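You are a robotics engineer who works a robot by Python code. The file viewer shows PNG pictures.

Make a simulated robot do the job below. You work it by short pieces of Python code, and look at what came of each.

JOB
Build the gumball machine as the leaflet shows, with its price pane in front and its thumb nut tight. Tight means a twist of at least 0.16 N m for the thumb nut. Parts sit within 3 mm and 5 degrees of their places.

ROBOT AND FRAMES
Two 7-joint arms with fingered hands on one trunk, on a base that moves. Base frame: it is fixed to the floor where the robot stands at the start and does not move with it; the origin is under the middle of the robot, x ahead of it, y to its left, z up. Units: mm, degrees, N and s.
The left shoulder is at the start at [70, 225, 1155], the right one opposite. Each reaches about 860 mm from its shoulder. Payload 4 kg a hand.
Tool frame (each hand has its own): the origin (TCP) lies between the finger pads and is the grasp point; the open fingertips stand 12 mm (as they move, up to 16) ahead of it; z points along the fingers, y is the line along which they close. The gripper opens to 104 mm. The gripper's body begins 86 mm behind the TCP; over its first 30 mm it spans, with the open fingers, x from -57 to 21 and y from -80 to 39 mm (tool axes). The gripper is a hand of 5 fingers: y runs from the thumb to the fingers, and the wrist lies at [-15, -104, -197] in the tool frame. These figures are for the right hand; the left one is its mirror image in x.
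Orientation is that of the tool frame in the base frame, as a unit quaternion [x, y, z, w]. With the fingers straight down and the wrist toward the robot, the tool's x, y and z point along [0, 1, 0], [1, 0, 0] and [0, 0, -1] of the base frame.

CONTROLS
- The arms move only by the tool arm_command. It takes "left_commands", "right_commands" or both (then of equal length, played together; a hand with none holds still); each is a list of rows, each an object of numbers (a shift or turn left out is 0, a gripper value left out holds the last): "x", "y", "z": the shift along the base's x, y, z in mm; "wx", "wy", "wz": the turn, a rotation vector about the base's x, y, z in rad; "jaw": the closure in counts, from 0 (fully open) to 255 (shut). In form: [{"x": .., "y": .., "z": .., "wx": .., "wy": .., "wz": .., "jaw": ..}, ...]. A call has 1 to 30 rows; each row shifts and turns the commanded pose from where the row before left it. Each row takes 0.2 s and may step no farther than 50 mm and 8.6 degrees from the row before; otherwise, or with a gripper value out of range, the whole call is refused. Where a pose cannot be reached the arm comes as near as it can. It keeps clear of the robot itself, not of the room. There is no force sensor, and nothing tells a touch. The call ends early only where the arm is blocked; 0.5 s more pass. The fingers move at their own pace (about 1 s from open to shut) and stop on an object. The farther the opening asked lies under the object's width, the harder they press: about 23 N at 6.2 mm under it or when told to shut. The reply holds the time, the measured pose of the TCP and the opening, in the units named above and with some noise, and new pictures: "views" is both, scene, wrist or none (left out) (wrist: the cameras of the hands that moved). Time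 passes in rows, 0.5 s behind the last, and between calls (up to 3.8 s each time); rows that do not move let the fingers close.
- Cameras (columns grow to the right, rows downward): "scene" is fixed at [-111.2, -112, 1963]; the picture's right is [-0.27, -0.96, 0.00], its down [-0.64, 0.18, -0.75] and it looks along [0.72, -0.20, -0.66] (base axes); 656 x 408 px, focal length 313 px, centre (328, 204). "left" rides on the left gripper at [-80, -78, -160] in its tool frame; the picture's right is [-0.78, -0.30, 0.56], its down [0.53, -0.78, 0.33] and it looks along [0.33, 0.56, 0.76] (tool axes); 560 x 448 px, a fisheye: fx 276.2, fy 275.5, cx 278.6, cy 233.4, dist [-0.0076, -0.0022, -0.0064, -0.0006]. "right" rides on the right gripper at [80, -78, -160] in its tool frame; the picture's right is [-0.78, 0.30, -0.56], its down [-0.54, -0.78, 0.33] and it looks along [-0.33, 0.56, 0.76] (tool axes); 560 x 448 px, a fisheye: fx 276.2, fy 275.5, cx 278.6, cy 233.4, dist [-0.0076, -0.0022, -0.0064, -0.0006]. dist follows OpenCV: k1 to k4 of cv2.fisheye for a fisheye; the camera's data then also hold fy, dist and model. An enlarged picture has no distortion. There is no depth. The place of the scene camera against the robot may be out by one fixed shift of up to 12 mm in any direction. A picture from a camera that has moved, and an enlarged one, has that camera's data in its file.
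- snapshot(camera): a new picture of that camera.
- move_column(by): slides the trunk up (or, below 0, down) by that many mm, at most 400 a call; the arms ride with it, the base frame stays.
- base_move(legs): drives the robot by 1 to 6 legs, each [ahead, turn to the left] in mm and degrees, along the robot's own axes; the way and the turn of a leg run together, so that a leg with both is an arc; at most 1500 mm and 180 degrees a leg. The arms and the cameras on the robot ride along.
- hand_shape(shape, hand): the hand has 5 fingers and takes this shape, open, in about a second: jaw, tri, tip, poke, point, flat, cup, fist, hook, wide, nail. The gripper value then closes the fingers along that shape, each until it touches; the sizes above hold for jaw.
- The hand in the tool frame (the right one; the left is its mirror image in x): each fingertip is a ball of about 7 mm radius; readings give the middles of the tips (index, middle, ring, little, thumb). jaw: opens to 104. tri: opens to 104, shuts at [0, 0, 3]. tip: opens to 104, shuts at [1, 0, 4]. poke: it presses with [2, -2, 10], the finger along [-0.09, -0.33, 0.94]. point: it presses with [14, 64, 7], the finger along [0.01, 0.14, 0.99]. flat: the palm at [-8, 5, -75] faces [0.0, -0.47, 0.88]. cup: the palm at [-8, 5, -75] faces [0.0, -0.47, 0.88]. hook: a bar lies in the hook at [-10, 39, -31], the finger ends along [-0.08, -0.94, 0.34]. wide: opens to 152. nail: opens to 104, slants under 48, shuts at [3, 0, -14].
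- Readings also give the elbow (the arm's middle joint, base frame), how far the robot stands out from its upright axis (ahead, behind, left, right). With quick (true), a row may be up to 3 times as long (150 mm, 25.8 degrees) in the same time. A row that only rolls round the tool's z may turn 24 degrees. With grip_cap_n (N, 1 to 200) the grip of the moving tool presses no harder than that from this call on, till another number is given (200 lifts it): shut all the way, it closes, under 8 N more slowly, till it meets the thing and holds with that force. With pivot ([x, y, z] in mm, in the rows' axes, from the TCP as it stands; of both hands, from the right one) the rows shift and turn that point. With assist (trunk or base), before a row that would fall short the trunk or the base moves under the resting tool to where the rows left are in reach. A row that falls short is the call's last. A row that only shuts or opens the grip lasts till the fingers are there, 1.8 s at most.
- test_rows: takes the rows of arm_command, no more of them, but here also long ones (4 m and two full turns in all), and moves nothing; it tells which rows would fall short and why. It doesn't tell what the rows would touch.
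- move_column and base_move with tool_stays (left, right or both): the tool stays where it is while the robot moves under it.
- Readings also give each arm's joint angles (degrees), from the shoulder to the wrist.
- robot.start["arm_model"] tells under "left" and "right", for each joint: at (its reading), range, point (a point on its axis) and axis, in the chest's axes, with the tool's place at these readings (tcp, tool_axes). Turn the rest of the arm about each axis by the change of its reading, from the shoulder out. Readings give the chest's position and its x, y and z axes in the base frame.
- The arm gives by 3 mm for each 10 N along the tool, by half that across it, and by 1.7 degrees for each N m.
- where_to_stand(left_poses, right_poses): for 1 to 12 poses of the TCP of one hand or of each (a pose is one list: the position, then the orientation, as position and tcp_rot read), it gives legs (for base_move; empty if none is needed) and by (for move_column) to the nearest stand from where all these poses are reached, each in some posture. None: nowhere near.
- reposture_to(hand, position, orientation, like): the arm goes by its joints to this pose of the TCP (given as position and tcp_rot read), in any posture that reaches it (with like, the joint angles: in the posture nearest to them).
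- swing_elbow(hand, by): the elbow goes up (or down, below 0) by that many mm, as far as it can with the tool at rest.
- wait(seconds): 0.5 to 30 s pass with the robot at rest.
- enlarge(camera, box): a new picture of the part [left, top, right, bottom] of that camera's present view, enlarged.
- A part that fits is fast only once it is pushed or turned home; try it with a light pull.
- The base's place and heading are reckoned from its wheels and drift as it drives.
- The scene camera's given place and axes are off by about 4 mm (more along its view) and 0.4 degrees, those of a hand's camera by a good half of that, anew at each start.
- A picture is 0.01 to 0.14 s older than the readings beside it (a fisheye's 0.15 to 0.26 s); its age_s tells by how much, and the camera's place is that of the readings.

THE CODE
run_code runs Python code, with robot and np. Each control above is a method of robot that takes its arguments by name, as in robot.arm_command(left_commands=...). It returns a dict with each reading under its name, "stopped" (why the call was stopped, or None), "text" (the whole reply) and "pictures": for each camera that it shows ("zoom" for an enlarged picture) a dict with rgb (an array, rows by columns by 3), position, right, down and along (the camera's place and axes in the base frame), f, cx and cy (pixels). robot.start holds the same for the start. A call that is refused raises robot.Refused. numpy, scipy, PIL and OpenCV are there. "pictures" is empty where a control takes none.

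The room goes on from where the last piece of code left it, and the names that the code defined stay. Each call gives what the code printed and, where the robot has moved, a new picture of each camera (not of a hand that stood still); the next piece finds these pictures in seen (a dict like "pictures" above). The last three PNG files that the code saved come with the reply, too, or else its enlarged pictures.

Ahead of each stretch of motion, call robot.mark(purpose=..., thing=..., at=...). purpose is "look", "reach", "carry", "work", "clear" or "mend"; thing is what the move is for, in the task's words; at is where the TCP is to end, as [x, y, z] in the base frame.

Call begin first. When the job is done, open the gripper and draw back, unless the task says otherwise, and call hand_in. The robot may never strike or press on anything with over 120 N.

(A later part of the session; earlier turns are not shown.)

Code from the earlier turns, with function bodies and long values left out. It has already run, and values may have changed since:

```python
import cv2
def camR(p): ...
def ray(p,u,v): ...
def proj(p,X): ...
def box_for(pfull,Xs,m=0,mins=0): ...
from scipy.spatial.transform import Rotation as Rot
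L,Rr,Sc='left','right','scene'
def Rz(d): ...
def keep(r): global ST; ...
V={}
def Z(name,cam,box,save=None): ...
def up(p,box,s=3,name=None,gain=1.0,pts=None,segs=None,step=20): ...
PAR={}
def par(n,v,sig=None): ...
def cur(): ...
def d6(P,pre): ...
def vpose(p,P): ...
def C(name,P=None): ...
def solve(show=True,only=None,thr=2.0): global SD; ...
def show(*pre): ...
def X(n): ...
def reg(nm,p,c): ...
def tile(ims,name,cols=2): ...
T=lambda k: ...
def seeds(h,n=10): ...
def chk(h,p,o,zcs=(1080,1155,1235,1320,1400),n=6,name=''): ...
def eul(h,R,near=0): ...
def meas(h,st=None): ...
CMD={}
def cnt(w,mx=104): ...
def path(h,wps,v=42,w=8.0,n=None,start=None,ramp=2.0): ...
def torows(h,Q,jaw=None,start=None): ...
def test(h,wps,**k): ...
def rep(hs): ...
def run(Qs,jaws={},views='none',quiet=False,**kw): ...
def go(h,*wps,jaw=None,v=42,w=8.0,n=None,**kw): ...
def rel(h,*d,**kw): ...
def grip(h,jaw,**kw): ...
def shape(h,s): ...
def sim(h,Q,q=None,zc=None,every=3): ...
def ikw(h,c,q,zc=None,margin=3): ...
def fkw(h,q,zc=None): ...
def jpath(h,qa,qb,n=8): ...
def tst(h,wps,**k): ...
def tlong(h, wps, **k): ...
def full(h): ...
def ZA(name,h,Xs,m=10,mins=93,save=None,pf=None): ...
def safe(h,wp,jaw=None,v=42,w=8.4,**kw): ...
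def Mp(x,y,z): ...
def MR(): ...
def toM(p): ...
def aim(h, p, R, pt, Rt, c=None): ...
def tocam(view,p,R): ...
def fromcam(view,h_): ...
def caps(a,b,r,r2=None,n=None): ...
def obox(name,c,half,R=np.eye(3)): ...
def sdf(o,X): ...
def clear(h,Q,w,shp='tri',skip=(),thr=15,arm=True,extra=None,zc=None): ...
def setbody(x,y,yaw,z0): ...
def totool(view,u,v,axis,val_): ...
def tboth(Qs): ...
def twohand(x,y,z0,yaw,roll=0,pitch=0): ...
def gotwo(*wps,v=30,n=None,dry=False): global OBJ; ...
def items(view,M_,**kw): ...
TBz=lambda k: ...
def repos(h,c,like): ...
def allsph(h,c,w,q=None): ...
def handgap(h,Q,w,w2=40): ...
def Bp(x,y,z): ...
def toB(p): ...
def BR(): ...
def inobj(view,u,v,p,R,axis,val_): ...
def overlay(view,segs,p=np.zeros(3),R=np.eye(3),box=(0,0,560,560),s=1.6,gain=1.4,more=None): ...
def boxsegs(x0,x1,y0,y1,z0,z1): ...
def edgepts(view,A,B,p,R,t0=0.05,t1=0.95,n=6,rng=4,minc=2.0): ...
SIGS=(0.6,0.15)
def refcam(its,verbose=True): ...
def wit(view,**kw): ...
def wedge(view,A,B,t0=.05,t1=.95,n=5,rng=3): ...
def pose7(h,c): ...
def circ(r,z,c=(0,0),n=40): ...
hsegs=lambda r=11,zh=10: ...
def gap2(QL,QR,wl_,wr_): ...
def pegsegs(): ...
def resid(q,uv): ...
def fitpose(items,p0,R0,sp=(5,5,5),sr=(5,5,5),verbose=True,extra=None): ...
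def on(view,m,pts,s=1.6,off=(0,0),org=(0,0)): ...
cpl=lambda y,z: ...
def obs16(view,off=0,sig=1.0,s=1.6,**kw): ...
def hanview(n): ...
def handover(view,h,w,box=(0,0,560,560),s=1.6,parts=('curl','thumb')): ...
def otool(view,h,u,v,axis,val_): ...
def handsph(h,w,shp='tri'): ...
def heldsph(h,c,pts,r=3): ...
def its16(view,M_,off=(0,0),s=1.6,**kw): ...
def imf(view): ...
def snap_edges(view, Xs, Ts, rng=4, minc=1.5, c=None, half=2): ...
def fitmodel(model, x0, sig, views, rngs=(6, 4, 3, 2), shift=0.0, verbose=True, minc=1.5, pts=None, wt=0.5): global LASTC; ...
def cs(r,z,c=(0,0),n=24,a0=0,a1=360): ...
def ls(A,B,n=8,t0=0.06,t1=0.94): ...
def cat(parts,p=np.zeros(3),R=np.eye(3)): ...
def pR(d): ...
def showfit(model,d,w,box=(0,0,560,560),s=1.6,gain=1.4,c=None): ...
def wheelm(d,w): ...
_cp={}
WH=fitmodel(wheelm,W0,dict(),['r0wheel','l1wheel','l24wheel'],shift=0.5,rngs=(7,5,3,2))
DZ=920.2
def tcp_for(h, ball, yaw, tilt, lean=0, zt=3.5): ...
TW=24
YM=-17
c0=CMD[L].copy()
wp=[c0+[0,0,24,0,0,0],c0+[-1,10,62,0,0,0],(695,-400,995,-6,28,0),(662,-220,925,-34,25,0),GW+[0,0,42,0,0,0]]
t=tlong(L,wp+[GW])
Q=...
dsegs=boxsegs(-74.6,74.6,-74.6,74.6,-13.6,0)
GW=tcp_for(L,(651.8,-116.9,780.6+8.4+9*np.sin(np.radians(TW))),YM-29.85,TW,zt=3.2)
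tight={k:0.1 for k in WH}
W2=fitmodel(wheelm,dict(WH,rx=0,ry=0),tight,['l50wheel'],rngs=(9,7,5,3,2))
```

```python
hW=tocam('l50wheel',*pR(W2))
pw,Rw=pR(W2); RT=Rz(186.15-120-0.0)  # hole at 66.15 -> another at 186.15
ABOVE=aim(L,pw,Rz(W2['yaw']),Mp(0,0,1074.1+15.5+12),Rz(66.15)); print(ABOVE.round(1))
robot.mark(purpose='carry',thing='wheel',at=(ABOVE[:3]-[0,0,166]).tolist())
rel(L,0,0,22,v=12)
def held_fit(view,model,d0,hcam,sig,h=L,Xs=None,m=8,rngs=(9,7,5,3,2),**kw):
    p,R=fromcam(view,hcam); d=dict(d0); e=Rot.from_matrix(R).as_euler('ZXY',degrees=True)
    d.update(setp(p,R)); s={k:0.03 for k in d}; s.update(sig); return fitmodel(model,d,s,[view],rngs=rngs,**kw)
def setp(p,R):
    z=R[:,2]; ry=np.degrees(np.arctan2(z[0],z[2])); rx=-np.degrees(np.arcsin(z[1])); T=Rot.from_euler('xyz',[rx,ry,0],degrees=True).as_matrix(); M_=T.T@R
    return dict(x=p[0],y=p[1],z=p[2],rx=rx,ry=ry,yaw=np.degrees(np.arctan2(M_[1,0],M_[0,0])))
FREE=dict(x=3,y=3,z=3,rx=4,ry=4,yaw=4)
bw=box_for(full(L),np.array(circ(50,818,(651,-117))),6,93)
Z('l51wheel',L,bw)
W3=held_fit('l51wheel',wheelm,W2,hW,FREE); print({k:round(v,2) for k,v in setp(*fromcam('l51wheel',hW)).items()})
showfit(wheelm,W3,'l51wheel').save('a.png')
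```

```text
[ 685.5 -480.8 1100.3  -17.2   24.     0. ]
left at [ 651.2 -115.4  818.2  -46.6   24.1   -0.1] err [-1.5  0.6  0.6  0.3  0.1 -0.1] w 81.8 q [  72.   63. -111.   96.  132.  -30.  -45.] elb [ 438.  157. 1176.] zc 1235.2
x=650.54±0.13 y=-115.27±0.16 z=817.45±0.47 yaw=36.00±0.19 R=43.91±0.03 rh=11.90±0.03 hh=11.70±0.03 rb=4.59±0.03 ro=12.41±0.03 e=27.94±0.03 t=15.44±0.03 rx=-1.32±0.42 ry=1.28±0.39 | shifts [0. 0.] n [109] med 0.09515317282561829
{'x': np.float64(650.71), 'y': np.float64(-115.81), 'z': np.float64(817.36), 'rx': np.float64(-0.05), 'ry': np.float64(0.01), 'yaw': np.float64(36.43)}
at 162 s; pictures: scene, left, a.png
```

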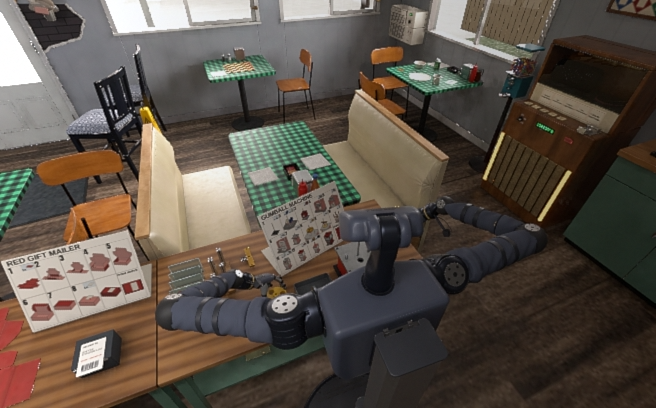

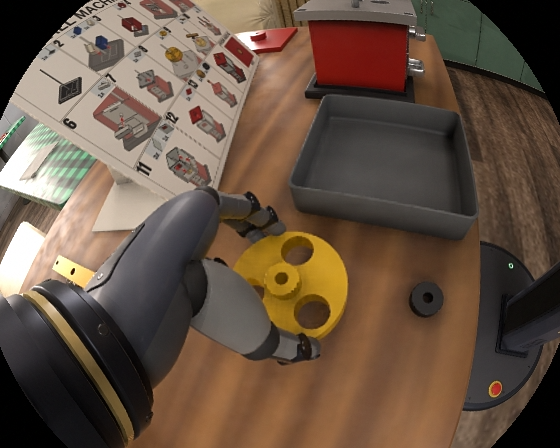

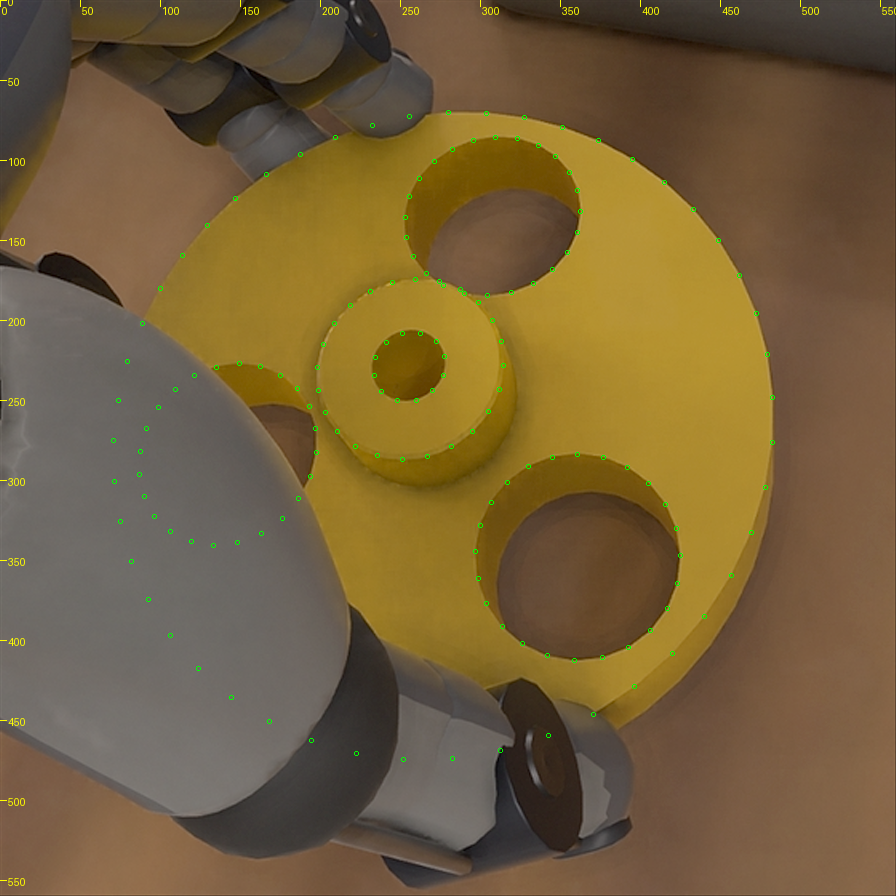

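```python
hW=tocam('l51wheel',*pR(W3))
m=meas(L); ABOVE=aim(L,*pR(W3),Mp(0,0,1074.1+15.5+12),Rz(66.15),c=m); print(ABOVE.round(1))
wp=[CMD[L]+[0,-8,70,2,0,0],(662,-230,1020,-34,24.5,0),(678,-390,1108,-21,25,0),ABOVE]
Q=path(L,wp,v=40); hs=heldsph(L,CMD[L],np.array(circ(42,803,(650.5,-115.3),n=16)))
clear(L,Q,82,thr=25,extra=hs,skip=('wheel',)); handgap(L,Q,82); t=tlong(L,wp+[ABOVE-[0,0,166,0,0,0]]); print(t)
if 'every row' in t:
    go(L,*wp,v=40)
    pt=Mp(0,0,1101)
    ZA('l52wheel',L,np.array(circ(50,1101,pt[:2])),m=6); ZA('r52wheel',Rr,np.vstack([circ(48,1101,pt[:2]),[Mp(0,0,1040)]]),m=4); Z('r52deck',Rr,(120,30,320,230))
    W4=held_fit('l52wheel',wheelm,W3,hW,FREE); print({k:round(float(v),2) for k,v in setp(*fromcam('l52wheel',hW)).items()})
    tile([showfit(wheelm,W4,'l52wheel'),showfit(wheelm,W4,'r52wheel')],'a.png')
```

```text
[ 685.6 -482.4 1102.4  -16.4   22.2   -0.2]
clear: held/rod 15@12, fing/tray 23@0
gap to other hand [154.  14.]
19 rows: every row is in reach
left at [ 685.5 -483.  1103.1  -16.4   22.6   -0.2] err [-0.1 -0.6  0.7  0.   0.4  0. ] w 80.8 q [ 116.   12. -107.  111.   70.  -47.  103.] elb [ 587.  -71. 1371.] zc 1235.5
x=685.69±0.19 y=-483.96±0.08 z=1103.07±0.45 yaw=66.31±0.21 R=43.91±0.03 rh=11.91±0.03 hh=11.70±0.03 rb=4.59±0.03 ro=12.42±0.05 e=27.94±0.03 t=15.44±0.03 rx=-0.80±0.40 ry=0.51±0.37 | shifts [0. 0.] n [115] med 0.13599204731640707
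{'x': 685.7, 'y': -484.63, 'z': 1103.1, 'rx': -0.32, 'ry': 0.09, 'yaw': 66.23}
at 165 s; pictures: scene, left, a.png
```

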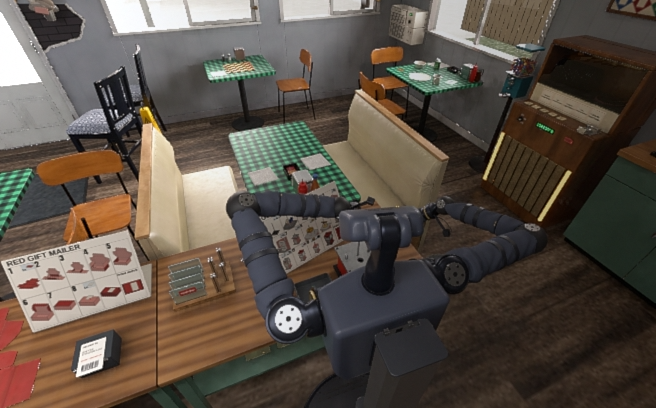

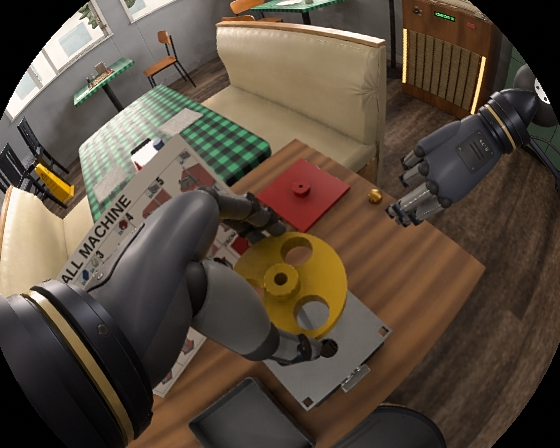

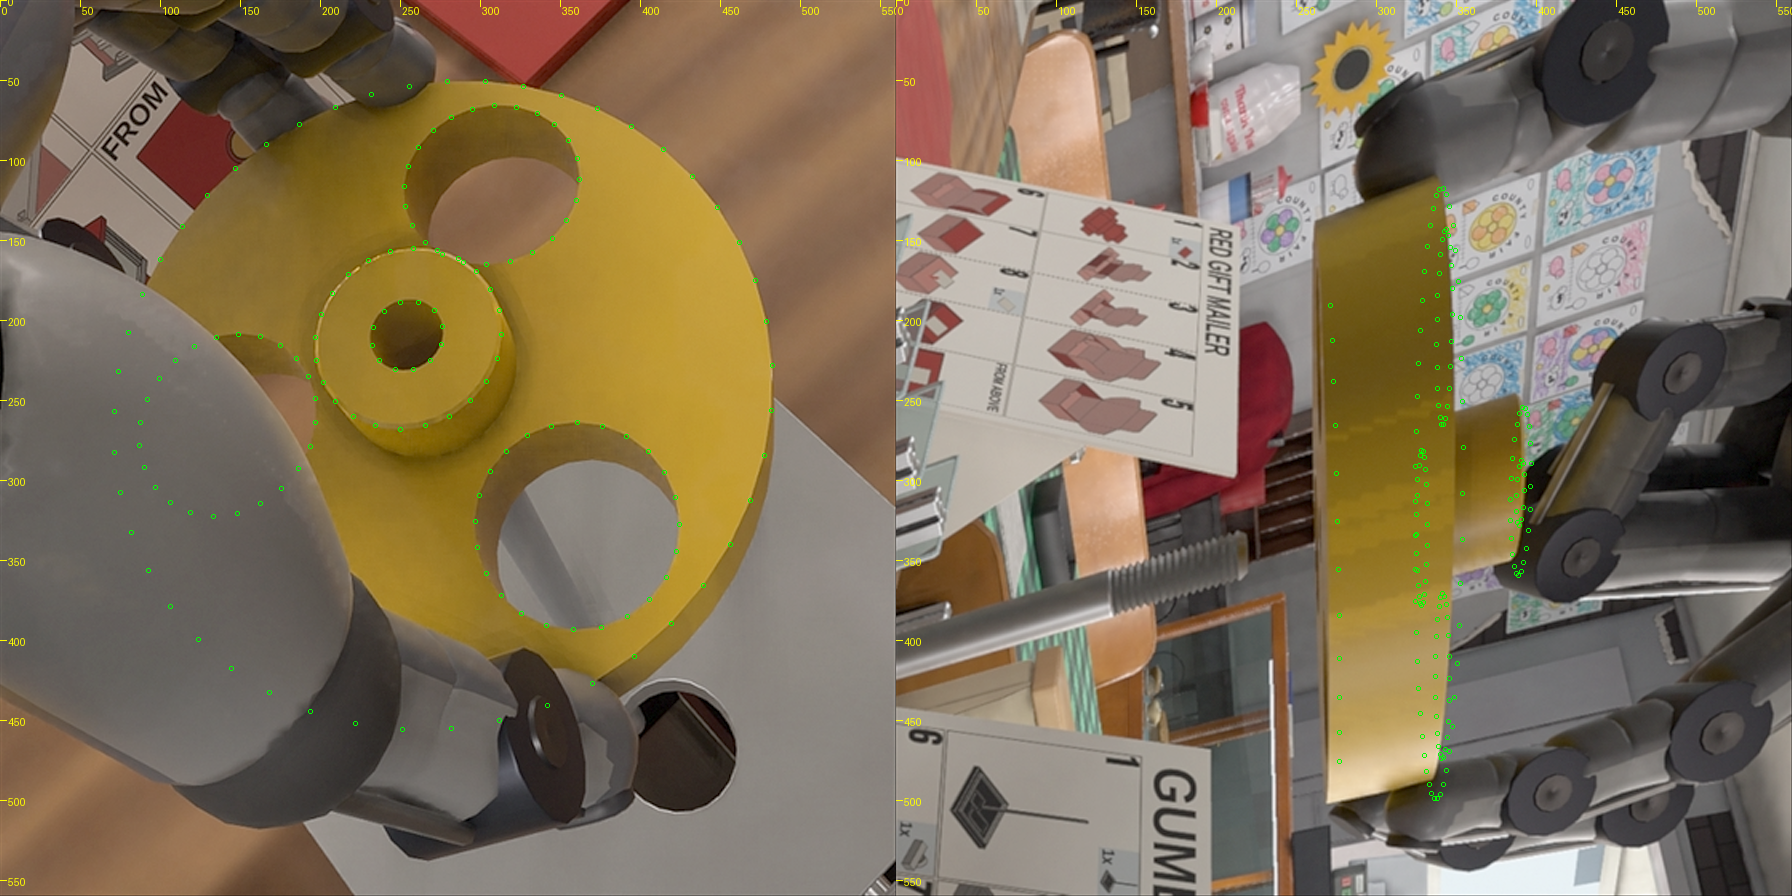

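```python
print(SIGS)
def fitscene(model,x0,sig,views,rngs=(6,4,3,2),verbose=True,minc=1.5,pts=None,wt=0.5,cs_=None,store=True):
    keys=list(x0); mu=np.array([x0[k] for k in keys],float); sg=np.array([sig.get(k,20.) for k in keys]); n=len(keys); pts=pts or []
    allv=list(dict.fromkeys(list(views)+[p[0] for p in pts])); vk=lambda w:f"st{V[w]['st']}{V[w]['cam']}"; cams=list(dict.fromkeys(vk(w) for w in allv))
    for c in cams:
        for i in range(6):
            if f'{c}.{i}' not in PAR: par(f'{c}.{i}',0,SIGS[0] if i<3 else SIGS[1])
    P=cur(); sp,sr=cs_ or SIGS
    x=np.r_[mu,[P[f'{c}.{i}'] for c in cams for i in range(6)]]; mu=np.r_[mu,np.zeros(6*len(cams))]; sg=np.r_[sg,np.tile([sp]*3+[sr]*3,len(cams))]
    def cam(w,x):
        j=n+6*cams.index(vk(w))
        for i in range(6): P[f'{vk(w)}.{i}']=x[j+i]
        return C(w,P)
    for w in allv: _cp[w]=cam(w,x)['position']
    for rg in rngs:
        d=dict(zip(keys,x)); E={w:snap_edges(w,*model(d,w),rng=rg,c=cam(w,x),minc=minc) for w in views} if rg else {}
        E={w:(np.array([e[0] for e in v]),np.array([e[1] for e in v]),np.array([e[2] for e in v])) for w,v in E.items() if v}
        def f(x):
            d=dict(zip(keys,x)); r=[]
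            for w,(I,U,N) in E.items(): r.append(wt*((proj(cam(w,x),model(d,w)[0][I])-U)*N).sum(1))
            for w,fn,uv in pts: r.append(proj(cam(w,x),np.array(fn(d),float))-uv)
            return np.concatenate(r)
        fs=max(0.35*rg*wt,0.35) if rg else 3
        for it in range(6):
            r=f(x); J=np.stack([(f(x+1e-4*np.eye(len(x))[j])-r)/1e-4 for j in range(len(x))],1); w_=1/(1+(r/fs)**2)
            if pts: w_[-2*len(pts):]=1/np.sqrt(1+(r[-2*len(pts):]/2)**2)
            H=J.T@(J*w_[:,None])+np.diag(1/sg**2); dx=-np.linalg.solve(H,J.T@(w_*r)+(x-mu)/sg**2); x=x+dx
            if np.abs(dx).max()<0.01: break
    global COV,CKEYS,LASTC
    COV=np.linalg.inv(H); CKEYS=keys; sd=np.sqrt(np.diag(COV)); d=dict(zip(keys,[float(a) for a in x])); LASTC={w:cam(w,x) for w in allv}
    if store:
        for k,c in enumerate(cams):
            for i in range(6): PAR[f'{c}.{i}'][0]=x[n+6*k+i]
    if verbose:
        print(' '.join(f'{k}={d[k]:.2f}±{e:.2f}' for k,e,s in zip(keys,sd,sg) if s>0.11))
        print('  cams',{c:x[n+6*k:n+6*k+6].round(2).tolist() for k,c in enumerate(cams)},'n',[len(v[0]) for v in E.values()],'med',round(float(np.median(np.abs(r))/wt),2), 'pts',r[len(r)-2*len(pts):].round(1) if pts else '')
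    return d
def sub(d,pre): return {k[len(pre):]:v for k,v in d.items() if k.startswith(pre)}
def pref(d,pre): return {pre+k:v for k,v in d.items()}
def cyl(A,B,r,o,n=6,t0=0.08,t1=0.92):
    # the two outline edges of a cylinder as seen from o
    A=np.array(A,float);B=np.array(B,float); a=(B-A)/np.linalg.norm(B-A); v=o-A; v=v-a*(v@a); D=np.linalg.norm(v); v/=D; u=np.cross(a,v); c=min(r/D,0.99); s=np.sqrt(1-c*c)
    return [ls(A+r*(c*v+sg*s*u),B+r*(c*v+sg*s*u),n,t0,t1) for sg in(1,-1)]
def boxe(lo,hi,o,n=6,top=True,bottom=True,vert=True,o0=None):
    # edges of a box that face o (all in the box's frame)
    lo=np.array(lo,float);hi=np.array(hi,float); o=o if o0 is None else o0; out=[]; B=[lo,hi]
    vis=lambda ax,s:(o[ax]>hi[ax]) if s else (o[ax]<lo[ax])
    for ax in range(3):
        a,b=[k for k in range(3) if k!=ax]
        for sa in(0,1):
            for sb in(0,1):
                if not(vis(a,sa) or vis(b,sb)): continue
                if ax==2 and not vert: continue
                if ax<2 and ((sb and not top) or (not sb and not bottom)): continue
                A=np.zeros(3);A[a]=B[sa][a];A[b]=B[sb][b];A[ax]=lo[ax];E=A.copy();E[ax]=hi[ax]; out.append(ls(A,E,n if np.isscalar(n) else n[ax]))
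    return out
def sqe(cx,cy,h,z,n=2):
    c=[(cx-h,cy-h,z),(cx+h,cy-h,z),(cx+h,cy+h,z),(cx-h,cy+h,z)]; return [ls(c[i],c[(i+1)%4],n,0.3,0.7) for i in range(4)]
_o0={}
def campos(w,key,p,R):
    o=R.T@((_cp[w] if w in _cp else C(w)['position'])-p); return o,_o0.setdefault((w,key),o)
def deckm(d,w,pins=True,hole=True,socks=(0,1,2,3),rod=(10,126),thread=True):
    p,R=pR(d); o,o0=campos(w,'deck',p,R); h=d['h']
    parts=boxe((-h,-h,-d['t']),(h,h,0),o,n=(10,10,2),o0=o0)
    if hole: parts.append(cs(d['rh'],0,(-d['eh'],0),n=14))
    for k,(sx,sy) in enumerate([(1,1),(1,-1),(-1,1),(-1,-1)]):
        if k in socks: parts+=sqe(sx*d['q'],sy*d['q'],d['s'],0)
    if pins:
        for sy in(1,-1): parts+=cyl((0,sy*d['py'],2),(0,sy*d['py'],26),d['pr'],o,3)+cyl((0,sy*d['py'],31),(0,sy*d['py'],39),d['pr2'],o,2,0.25,0.75)
    top=np.array([d['tx'],d['ty'],d['tz']]); bot=np.array([d['bx'],d['by'],0]); at=lambda z:bot+(top-bot)*z/154
    if rod: parts+=cyl(at(rod[0]),at(rod[1]),d['rr'],o,14)
    if thread: parts+=cyl(at(132),at(151),d['rt'],o,6)
    return cat(parts,p,R)
D0=dict(x=684.9,y=-482.6,z=920.2,rx=0,ry=0,yaw=6.15,h=74.6,t=13.6,rh=13.8,eh=29.2,q=66.1,s=5.5,py=52,pr=4.5,pr2=2.4,tx=0,ty=0,tz=154,bx=0,by=0,rr=3.9,rt=3.7)
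DS=dict(x=2,y=2,z=1,rx=.3,ry=.3,yaw=1,h=.3,t=.3,rh=.5,eh=.5,q=.4,s=.4,py=.4,pr=.5,pr2=.5,tx=1,ty=1,tz=.01,bx=.7,by=.7,rr=.3,rt=.3)
ZA('l52deck',L,np.array([Mp(sx*75,sy*75,920) for sx in(1,-1) for sy in(1,-1)]),m=4); ZA('r52rod',Rr,[Mp(0,0,1060)],m=4)
tile([showfit(deckm,D0,w,s=1.1,c=C(w)) for w in ['l52deck','r52deck','r52rod']],'a.png',cols=3)
```

```text
(0.6, 0.15)
at 165 s; pictures: a.png
```

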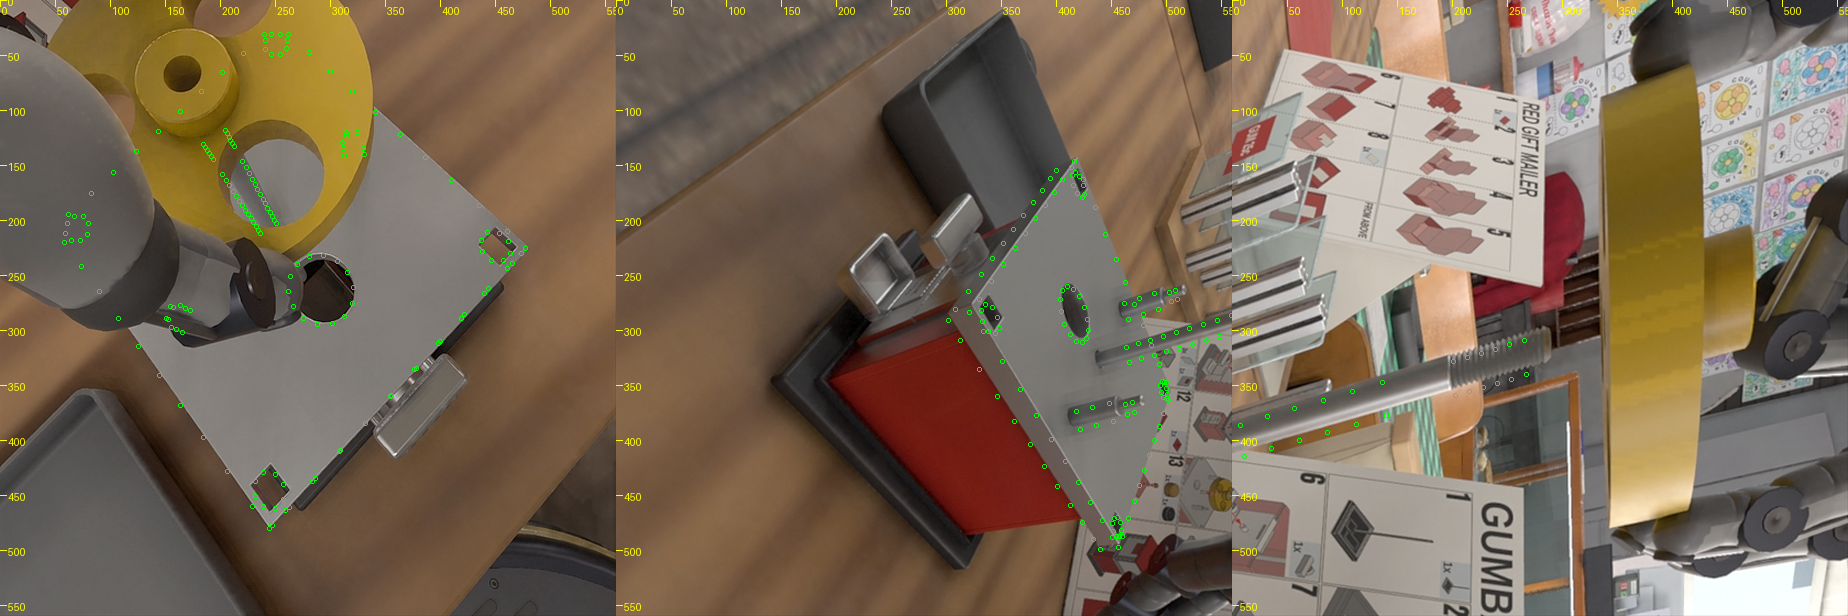

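```python
MASK={}
_snap=snap_edges if '_snap' not in globals() else _snap
def snap_edges(view,Xs,Ts,rng=4,minc=1.5,c=None,half=2):
    E=_snap(view,Xs,Ts,rng,minc,c,half); Ps=[np.array(p,np.float32) for p in MASK.get(view,[])]
    return [e for e in E if not any(cv2.pointPolygonTest(p,(float(e[1][0]),float(e[1][1])),False)>=0 for p in Ps)]
def disc(r,z0,z1,o,o0,c=(0,0),n=24,top=True,bottom=True,sil=True):
    # visible edges of an upright cylinder
    v=o0[:2]-np.array(c); D=np.hypot(*v); az=np.degrees(np.arctan2(v[1],v[0])); out=[]; ha=np.degrees(np.arccos(min(r/D,1)))-6 if D>r else 0
    if top: out+=[cs(r,z1,c,n)] if o0[2]>z1 else [cs(r,z1,c,n//2,az-ha,az+ha)]
    if bottom: out+=[cs(r,z0,c,n)] if o0[2]<z0 else ([cs(r,z0,c,n//2,az-ha,az+ha)] if ha>15 else [])
    if sil and D>2*r: out+=cyl((*c,z0),(*c,z1),r,o,3,0.25,0.75)
    return out
def wheel2(d,w):
    p,R=pR(d); o,o0=campos(w,'wheel',p,R)
    parts=disc(d['R'],-d['t'],0,o,o0,n=48)+disc(d['rh'],1,d['hh'],o,o0,bottom=False)
    if o0[2]>30: parts+=[cs(d['rb'],d['hh'],n=12)]+[cs(d['ro'],0,(d['e']*np.cos(a),d['e']*np.sin(a))) for a in np.radians([0,120,240])]
    return cat(parts,p,R)
def join(*ms): return np.vstack([m[0] for m in ms]),np.vstack([m[1] for m in ms])
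def m52(d,w):
    D,Wd=sub(d,'D'),sub(d,'W')
    if w[1:].endswith('deck') or w=='l49body': return deckm(D,w,thread=False)
    if w[0]=='l': return wheel2(Wd,w)
    return join(deckm(D,w),wheel2(Wd,w))
MASK['l52deck']=[[(0,0),(345,0),(338,100),(315,180),(280,226),(262,230),(250,205),(215,130),(200,150),(228,205),(272,245),(275,290),(160,320),(100,305),(0,260)]]
MASK['l52wheel']=[[(0,140),(110,170),(175,255),(222,360),(310,410),(395,415),(400,560),(0,560)],[(130,0),(275,0),(275,65),(160,105)]]
Wn={k:W4[k] for k in W4}
x0={**pref(D0,'D'),**pref(Wn,'W')}; sg={**pref(DS,'D'),**pref({**{k:0.1 for k in Wn},**FREE},'W')}
F=fitscene(m52,x0,sg,['l52deck','r52deck','r52rod','r52wheel','l52wheel','l49body'],rngs=(10,7,5,3,2))
tile([showfit(m52,F,w,s=1.1) for w in ['l52deck','r52deck','r52rod','l52wheel','r52wheel','l49body']],'a.png',cols=3)
def rodtop(D): p,R=pR(D); return p+R@[D['tx'],D['ty'],D['tz']]
def rodbot(D): p,R=pR(D); return p+R@[D['bx'],D['by'],0]
p,R=pR(sub(F,'W')); print('bore bottom',(p+R@[0,0,-15.44]).round(2),'rod top',rodtop(sub(F,'D')).round(2),rodbot(sub(F,'D')).round(2))
```

```text
Dx=684.73±0.58 Dy=-481.96±0.62 Dz=920.48±0.53 Drx=-0.06±0.12 Dry=-0.00±0.13 Dyaw=5.69±0.12 Dh=74.79±0.14 Dt=13.56±0.21 Drh=13.39±0.22 Deh=29.02±0.29 Dq=65.89±0.17 Ds=5.35±0.15 Dpy=51.92±0.33 Dpr=4.80±0.23 Dpr2=2.44±0.25 Dtx=0.17±0.48 Dty=-0.67±0.66 Dbx=0.09±0.32 Dby=-0.53±0.46 Drr=3.90±0.11 Drt=3.68±0.12 Wx=685.56±0.46 Wy=-482.70±0.48 Wz=1102.32±0.46 Wyaw=66.37±0.23 Wrx=-0.20±0.17 Wry=0.26±0.17
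  cams {'st64left': [-0.2, 0.84, 0.34, 0.09, 0.15, -0.12], 'st64right': [0.23, 0.73, -0.13, 0.15, 0.03, -0.08], 'st60left': [0.17, -0.24, -0.31, -0.1, -0.11, -0.03]} n [71, 123, 72, 61, 122, 113] med 0.25 pts 
bore bottom [ 685.49 -482.76 1086.88] rod top [ 684.95 -482.45 1074.48] [ 684.87 -482.48  920.48]
at 165 s; pictures: a.png
```

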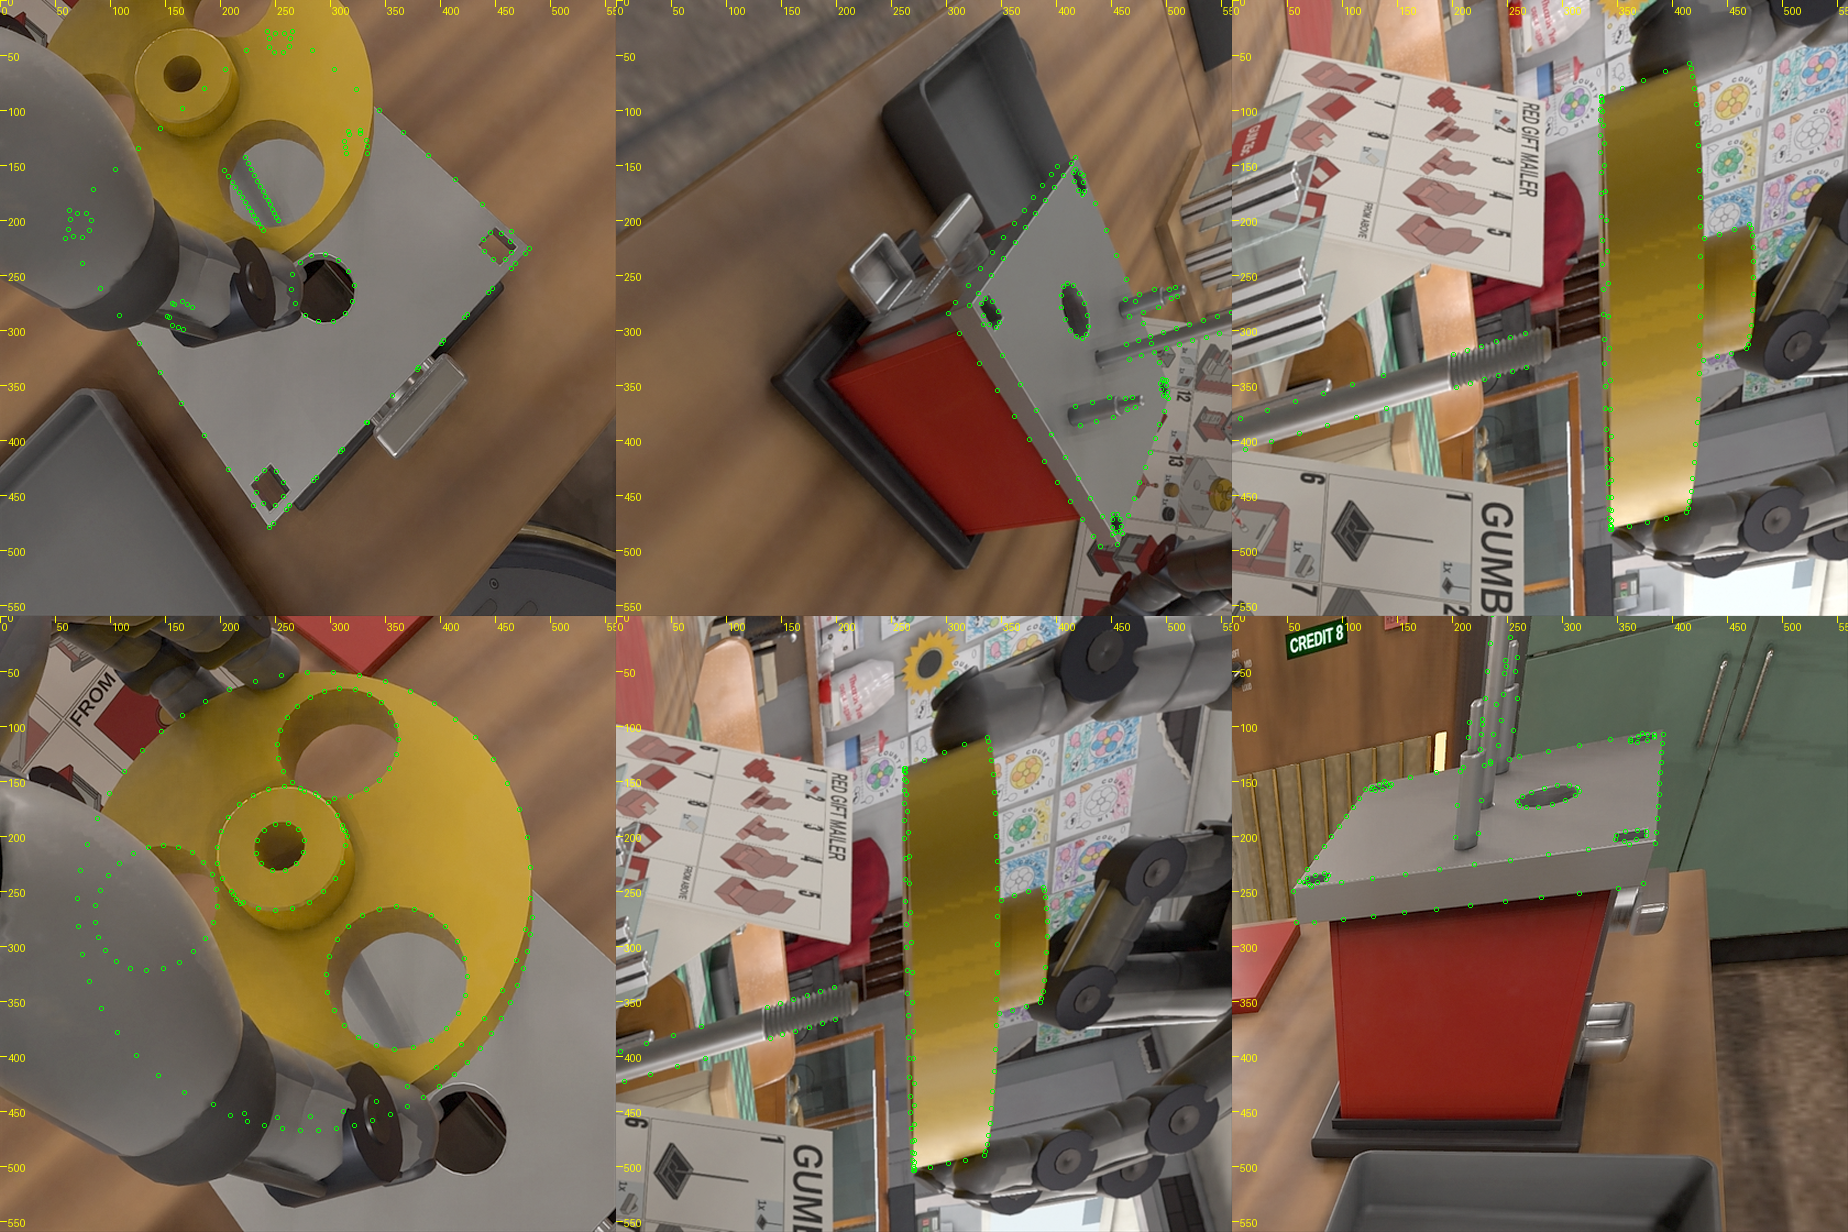

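```python
DD=sub(F,'D'); WW=sub(F,'W'); hW=tocam('l52wheel',*pR(WW))
tgt=aim(L,*pR(WW),rodtop(DD)+[0,0,15.44+2],Rz(66.0)); print(tgt.round(2))
go(L,tgt,v=8)
def look_wheel(k,z):
    global F,WW
    pt=Mp(0,0,z)
    ZA(f'l{k}wheel',L,np.array(circ(50,z,pt[:2])),m=6); ZA(f'r{k}rod',Rr,[Mp(0,0,z-15)],m=4,mins=110); Z(f'r{k}deck',Rr,(120,30,320,230)); ZA(f'l{k}deck',L,np.array([Mp(sx*75,sy*75,920) for sx in(1,-1) for sy in(1,-1)]),m=4)
    for a,b in((f'l{k}wheel','l52wheel'),(f'l{k}deck','l52deck')): MASK[a]=[[tuple(proj(V[a],sum(ray(dict(V[b],position=V[a]['position'],**dict(zip(('right','down','along'),camR(V[b])@camR(V[b+'']).T@camR(V[b])))),u,v)))) for u,v in pg] for pg in MASK[b]] if 0 else MASK[b]
    Wn=dict(WW,**setp(*fromcam(f'l{k}wheel',hW)))
    x0={**pref(DD,'D'),**pref(Wn,'W')}; sg={**{k_:0.03 for k_ in x0},**pref(dict(x=2,y=2,z=2,rx=1,ry=1,yaw=1),'W')}
    F=fitscene(m52,x0,sg,[f'l{k}deck',f'r{k}deck',f'r{k}rod',f'l{k}wheel'],rngs=(8,5,3,2)); WW=sub(F,'W')
    p,R=pR(WW); print('bore bottom',(p+R@[0,0,-15.44]).round(2),'rod top',rodtop(DD).round(2))
    tile([showfit(m52,F,w,s=1.1) for w in [f'l{k}deck',f'r{k}rod',f'l{k}wheel']],'a.png',cols=3)
look_wheel(53,1092)
```

```text
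[ 684.95 -482.18 1091.97  -16.79   21.96   -0.03]
left at [ 684.9 -482.4 1092.3  -16.3   22.1   -0.3] err [-0.  -0.2  0.3  0.5  0.2 -0.3] w 80.8 q [ 115.   12. -108.  111.   68.  -47.  104.] elb [ 589.  -74. 1366.] zc 1235.5
Wx=685.33±0.20 Wy=-482.89±0.25 Wz=1091.76±0.32 Wyaw=66.60±0.23 Wrx=-0.22±0.30 Wry=0.31±0.22
  cams {'st65left': [0.26, -0.28, -1.15, 0.01, -0.19, 0.01], 'st65right': [0.13, 0.18, 0.6, 0.11, -0.04, -0.03]} n [65, 123, 61, 116] med 0.24 pts 
bore bottom [ 685.25 -482.94 1076.32] rod top [ 684.95 -482.45 1074.48]
at 166 s; pictures: scene, left, a.png
```

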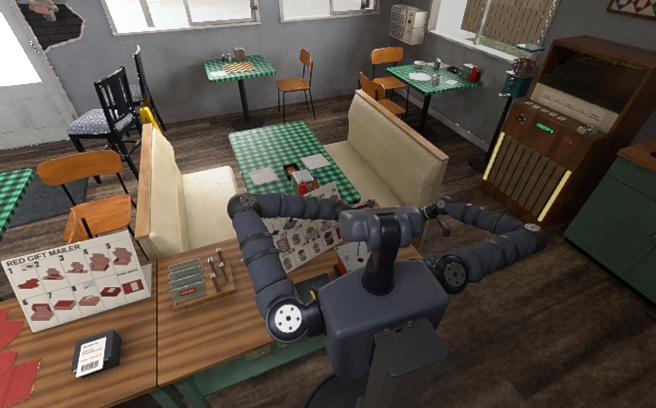

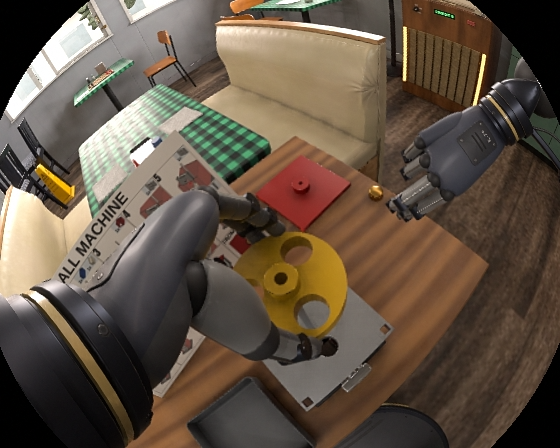

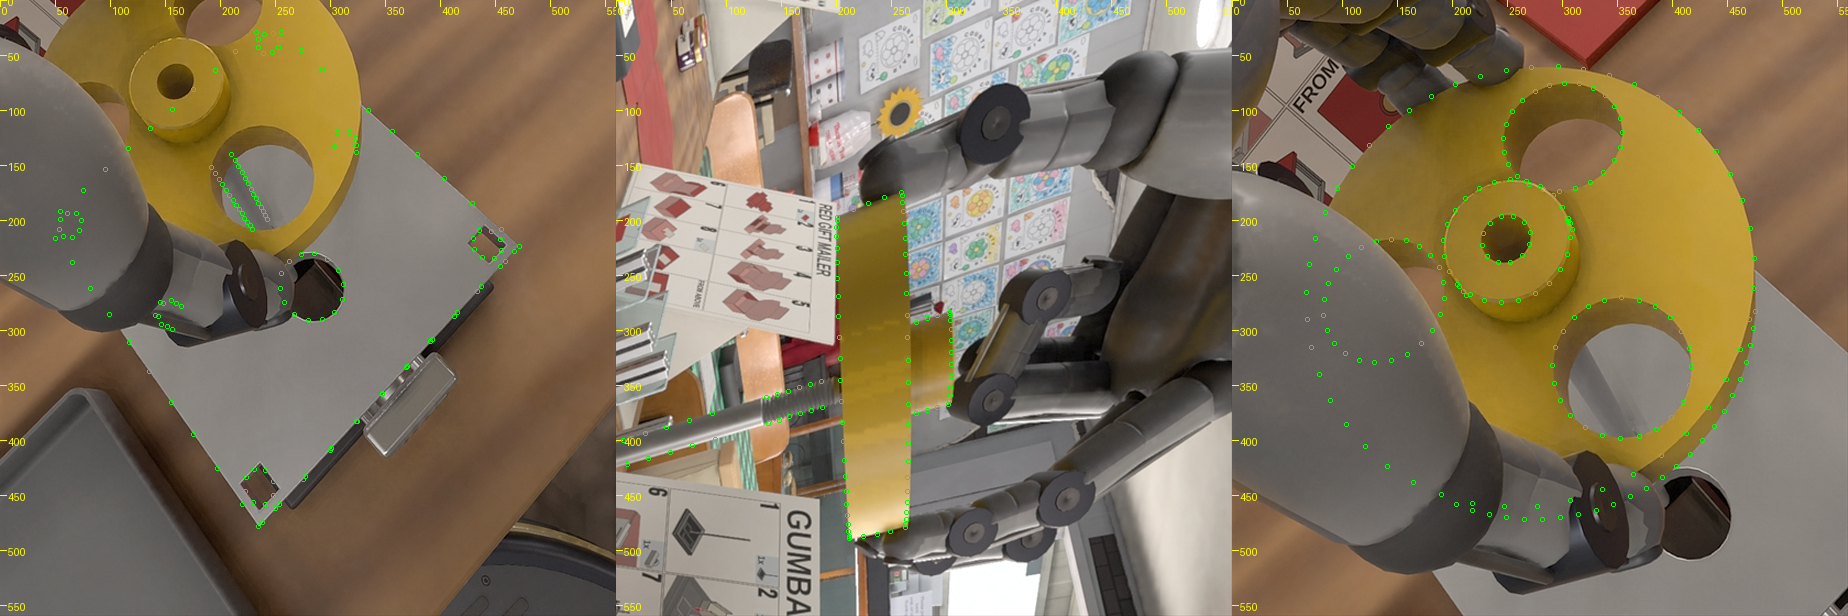

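```python
hW=tocam('l53wheel',*pR(WW))
tgt=aim(L,*pR(WW),rodtop(DD)+[0,0,15.44+1],Rz(66.0)); print(tgt.round(2))
Q=np.vstack([[tgt],path(L,[tgt-[0,0,13,0,0,0]],v=4,start=tgt,ramp=1)])
run({L:Q})
look_wheel(54,1078)
```

```text
[ 684.57 -481.75 1091.13  -17.39   21.66    0.2 ]
left at [ 683.7 -482.1 1078.3  -17.3   21.9    0.2] err [-0.9 -0.4  0.2  0.1  0.2 -0. ] w 81.7 q [ 114.   11. -110.  112.   64.  -46.  105.] elb [ 594.  -74. 1363.] zc 1234.7
Wx=685.23±0.23 Wy=-482.00±0.23 Wz=1078.14±0.29 Wyaw=65.46±0.21 Wrx=-0.08±0.20 Wry=-0.20±0.21
  cams {'st66left': [0.03, 0.49, 0.19, 0.05, 0.02, -0.04], 'st66right': [0.51, 0.28, 0.15, 0.08, -0.07, -0.07]} n [73, 121, 70, 114] med 0.22 pts 
bore bottom [ 685.29 -482.02 1062.7 ] rod top [ 684.95 -482.45 1074.48]
at 168 s; pictures: scene, left, a.png
```

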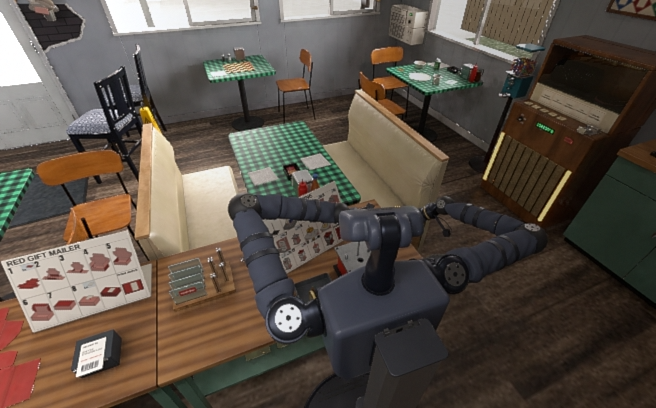

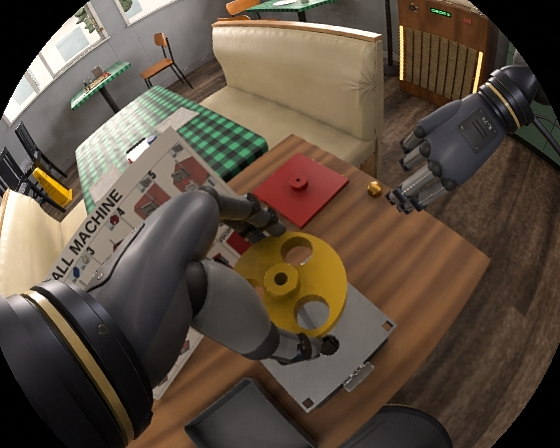

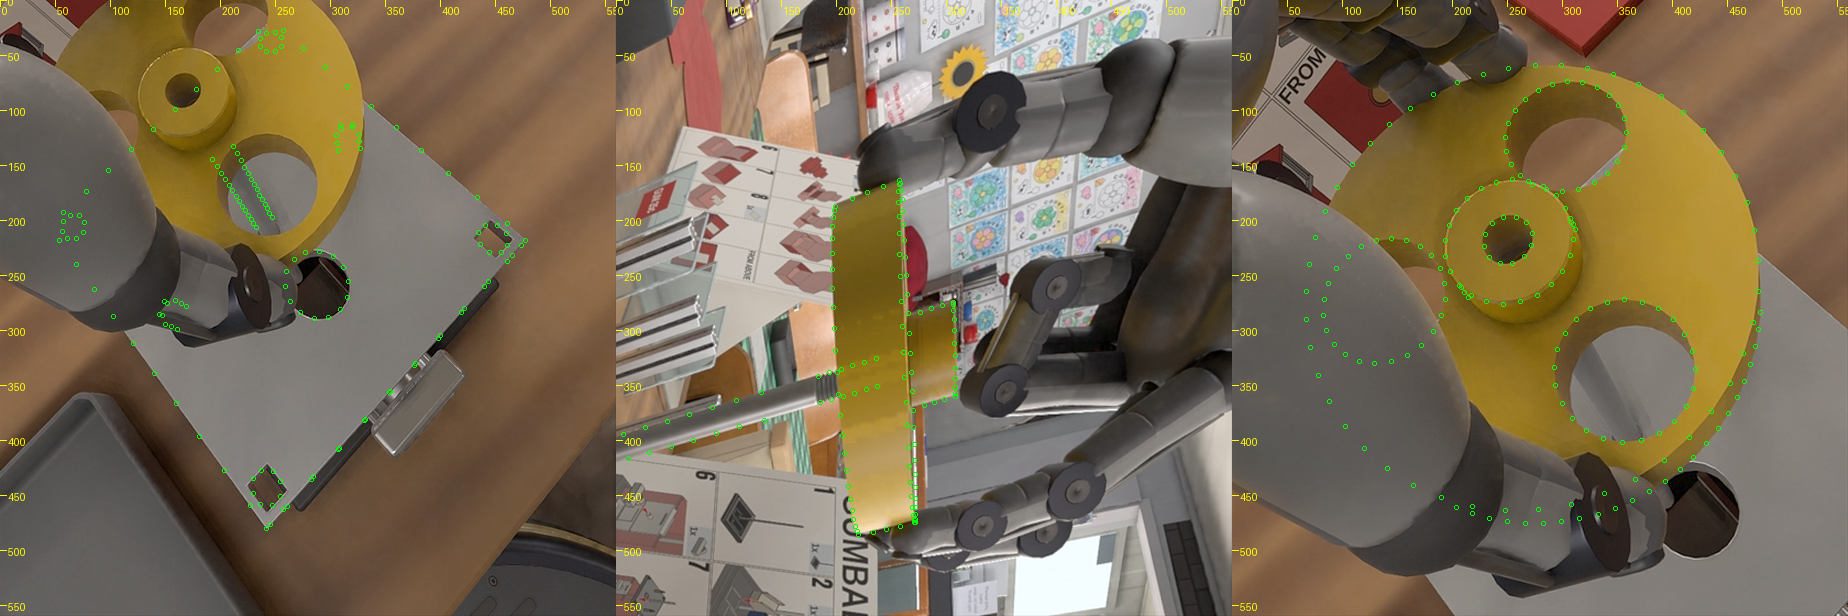

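```python
hW=tocam('l54wheel',*pR(WW))
tgt=aim(L,*pR(WW),rodbot(DD)+[0,0,15.44+6],Rz(65.9)); print(tgt.round(2))
Q=path(L,[tgt],v=14,ramp=3); clear(L,Q,82,thr=14,skip=('wheel',))
run({L:Q})
ZA('l55wheel',L,np.array(circ(50,942,Mp(0,0,0)[:2])),m=6); Z('r55deck',Rr,(150,50,320,220)); ZA('l55deck',L,np.array([Mp(sx*75,sy*75,920) for sx in(1,-1) for sy in(1,-1)]),m=4)
MASK['l55wheel']=MASK['l52wheel']
def m55(d,w):
    D,Wd=sub(d,'D'),sub(d,'W')
    if w[0]=='l' and w.endswith('wheel'): return wheel2(Wd,w)
    if w[0]=='l': return deckm(D,w,hole=False,rod=(45,126))
    return join(deckm(D,w,hole=False,rod=(45,126)),wheel2(Wd,w))
Wn=dict(WW,**setp(*fromcam('l55wheel',hW)))
x0={**pref(DD,'D'),**pref(Wn,'W')}; sg={**{k_:0.03 for k_ in x0},**pref(dict(x=2,y=2,z=2,rx=1,ry=1,yaw=1),'W')}
F=fitscene(m55,x0,sg,['l55deck','r55deck','l55wheel'],rngs=(8,5,3,2)); WW=sub(F,'W')
tile([showfit(m55,F,w,s=1.1) for w in ['l55deck','r55deck','l55wheel']],'a.png',cols=3)
```

```text
[ 684.2  -482.23  941.9   -16.95   21.65   -0.02]
clear: palm/rod 7@12, fing/deck 8@12, thumb/deck 12@12, fing/rod 13@12
left at [ 684.3 -483.6  942.4  -16.8   21.9   -0.1] err [ 0.1 -1.4  0.5  0.1  0.3 -0. ] w 82.0 q [  96.    8. -117.  108.   39.  -47.  116.] elb [ 619.  -89. 1257.] zc 1234.2
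Wx=684.64±0.15 Wy=-481.90±0.14 Wz=943.54±0.23 Wyaw=65.97±0.24 Wrx=-0.07±0.26 Wry=0.01±0.26
  cams {'st67left': [-0.2, -0.72, -1.27, -0.09, 0.01, -0.01], 'st67right': [0.16, 0.17, 0.4, 0.11, -0.08, -0.01]} n [101, 222, 97] med 0.31 pts
at 171 s; pictures: scene, left, a.png
```

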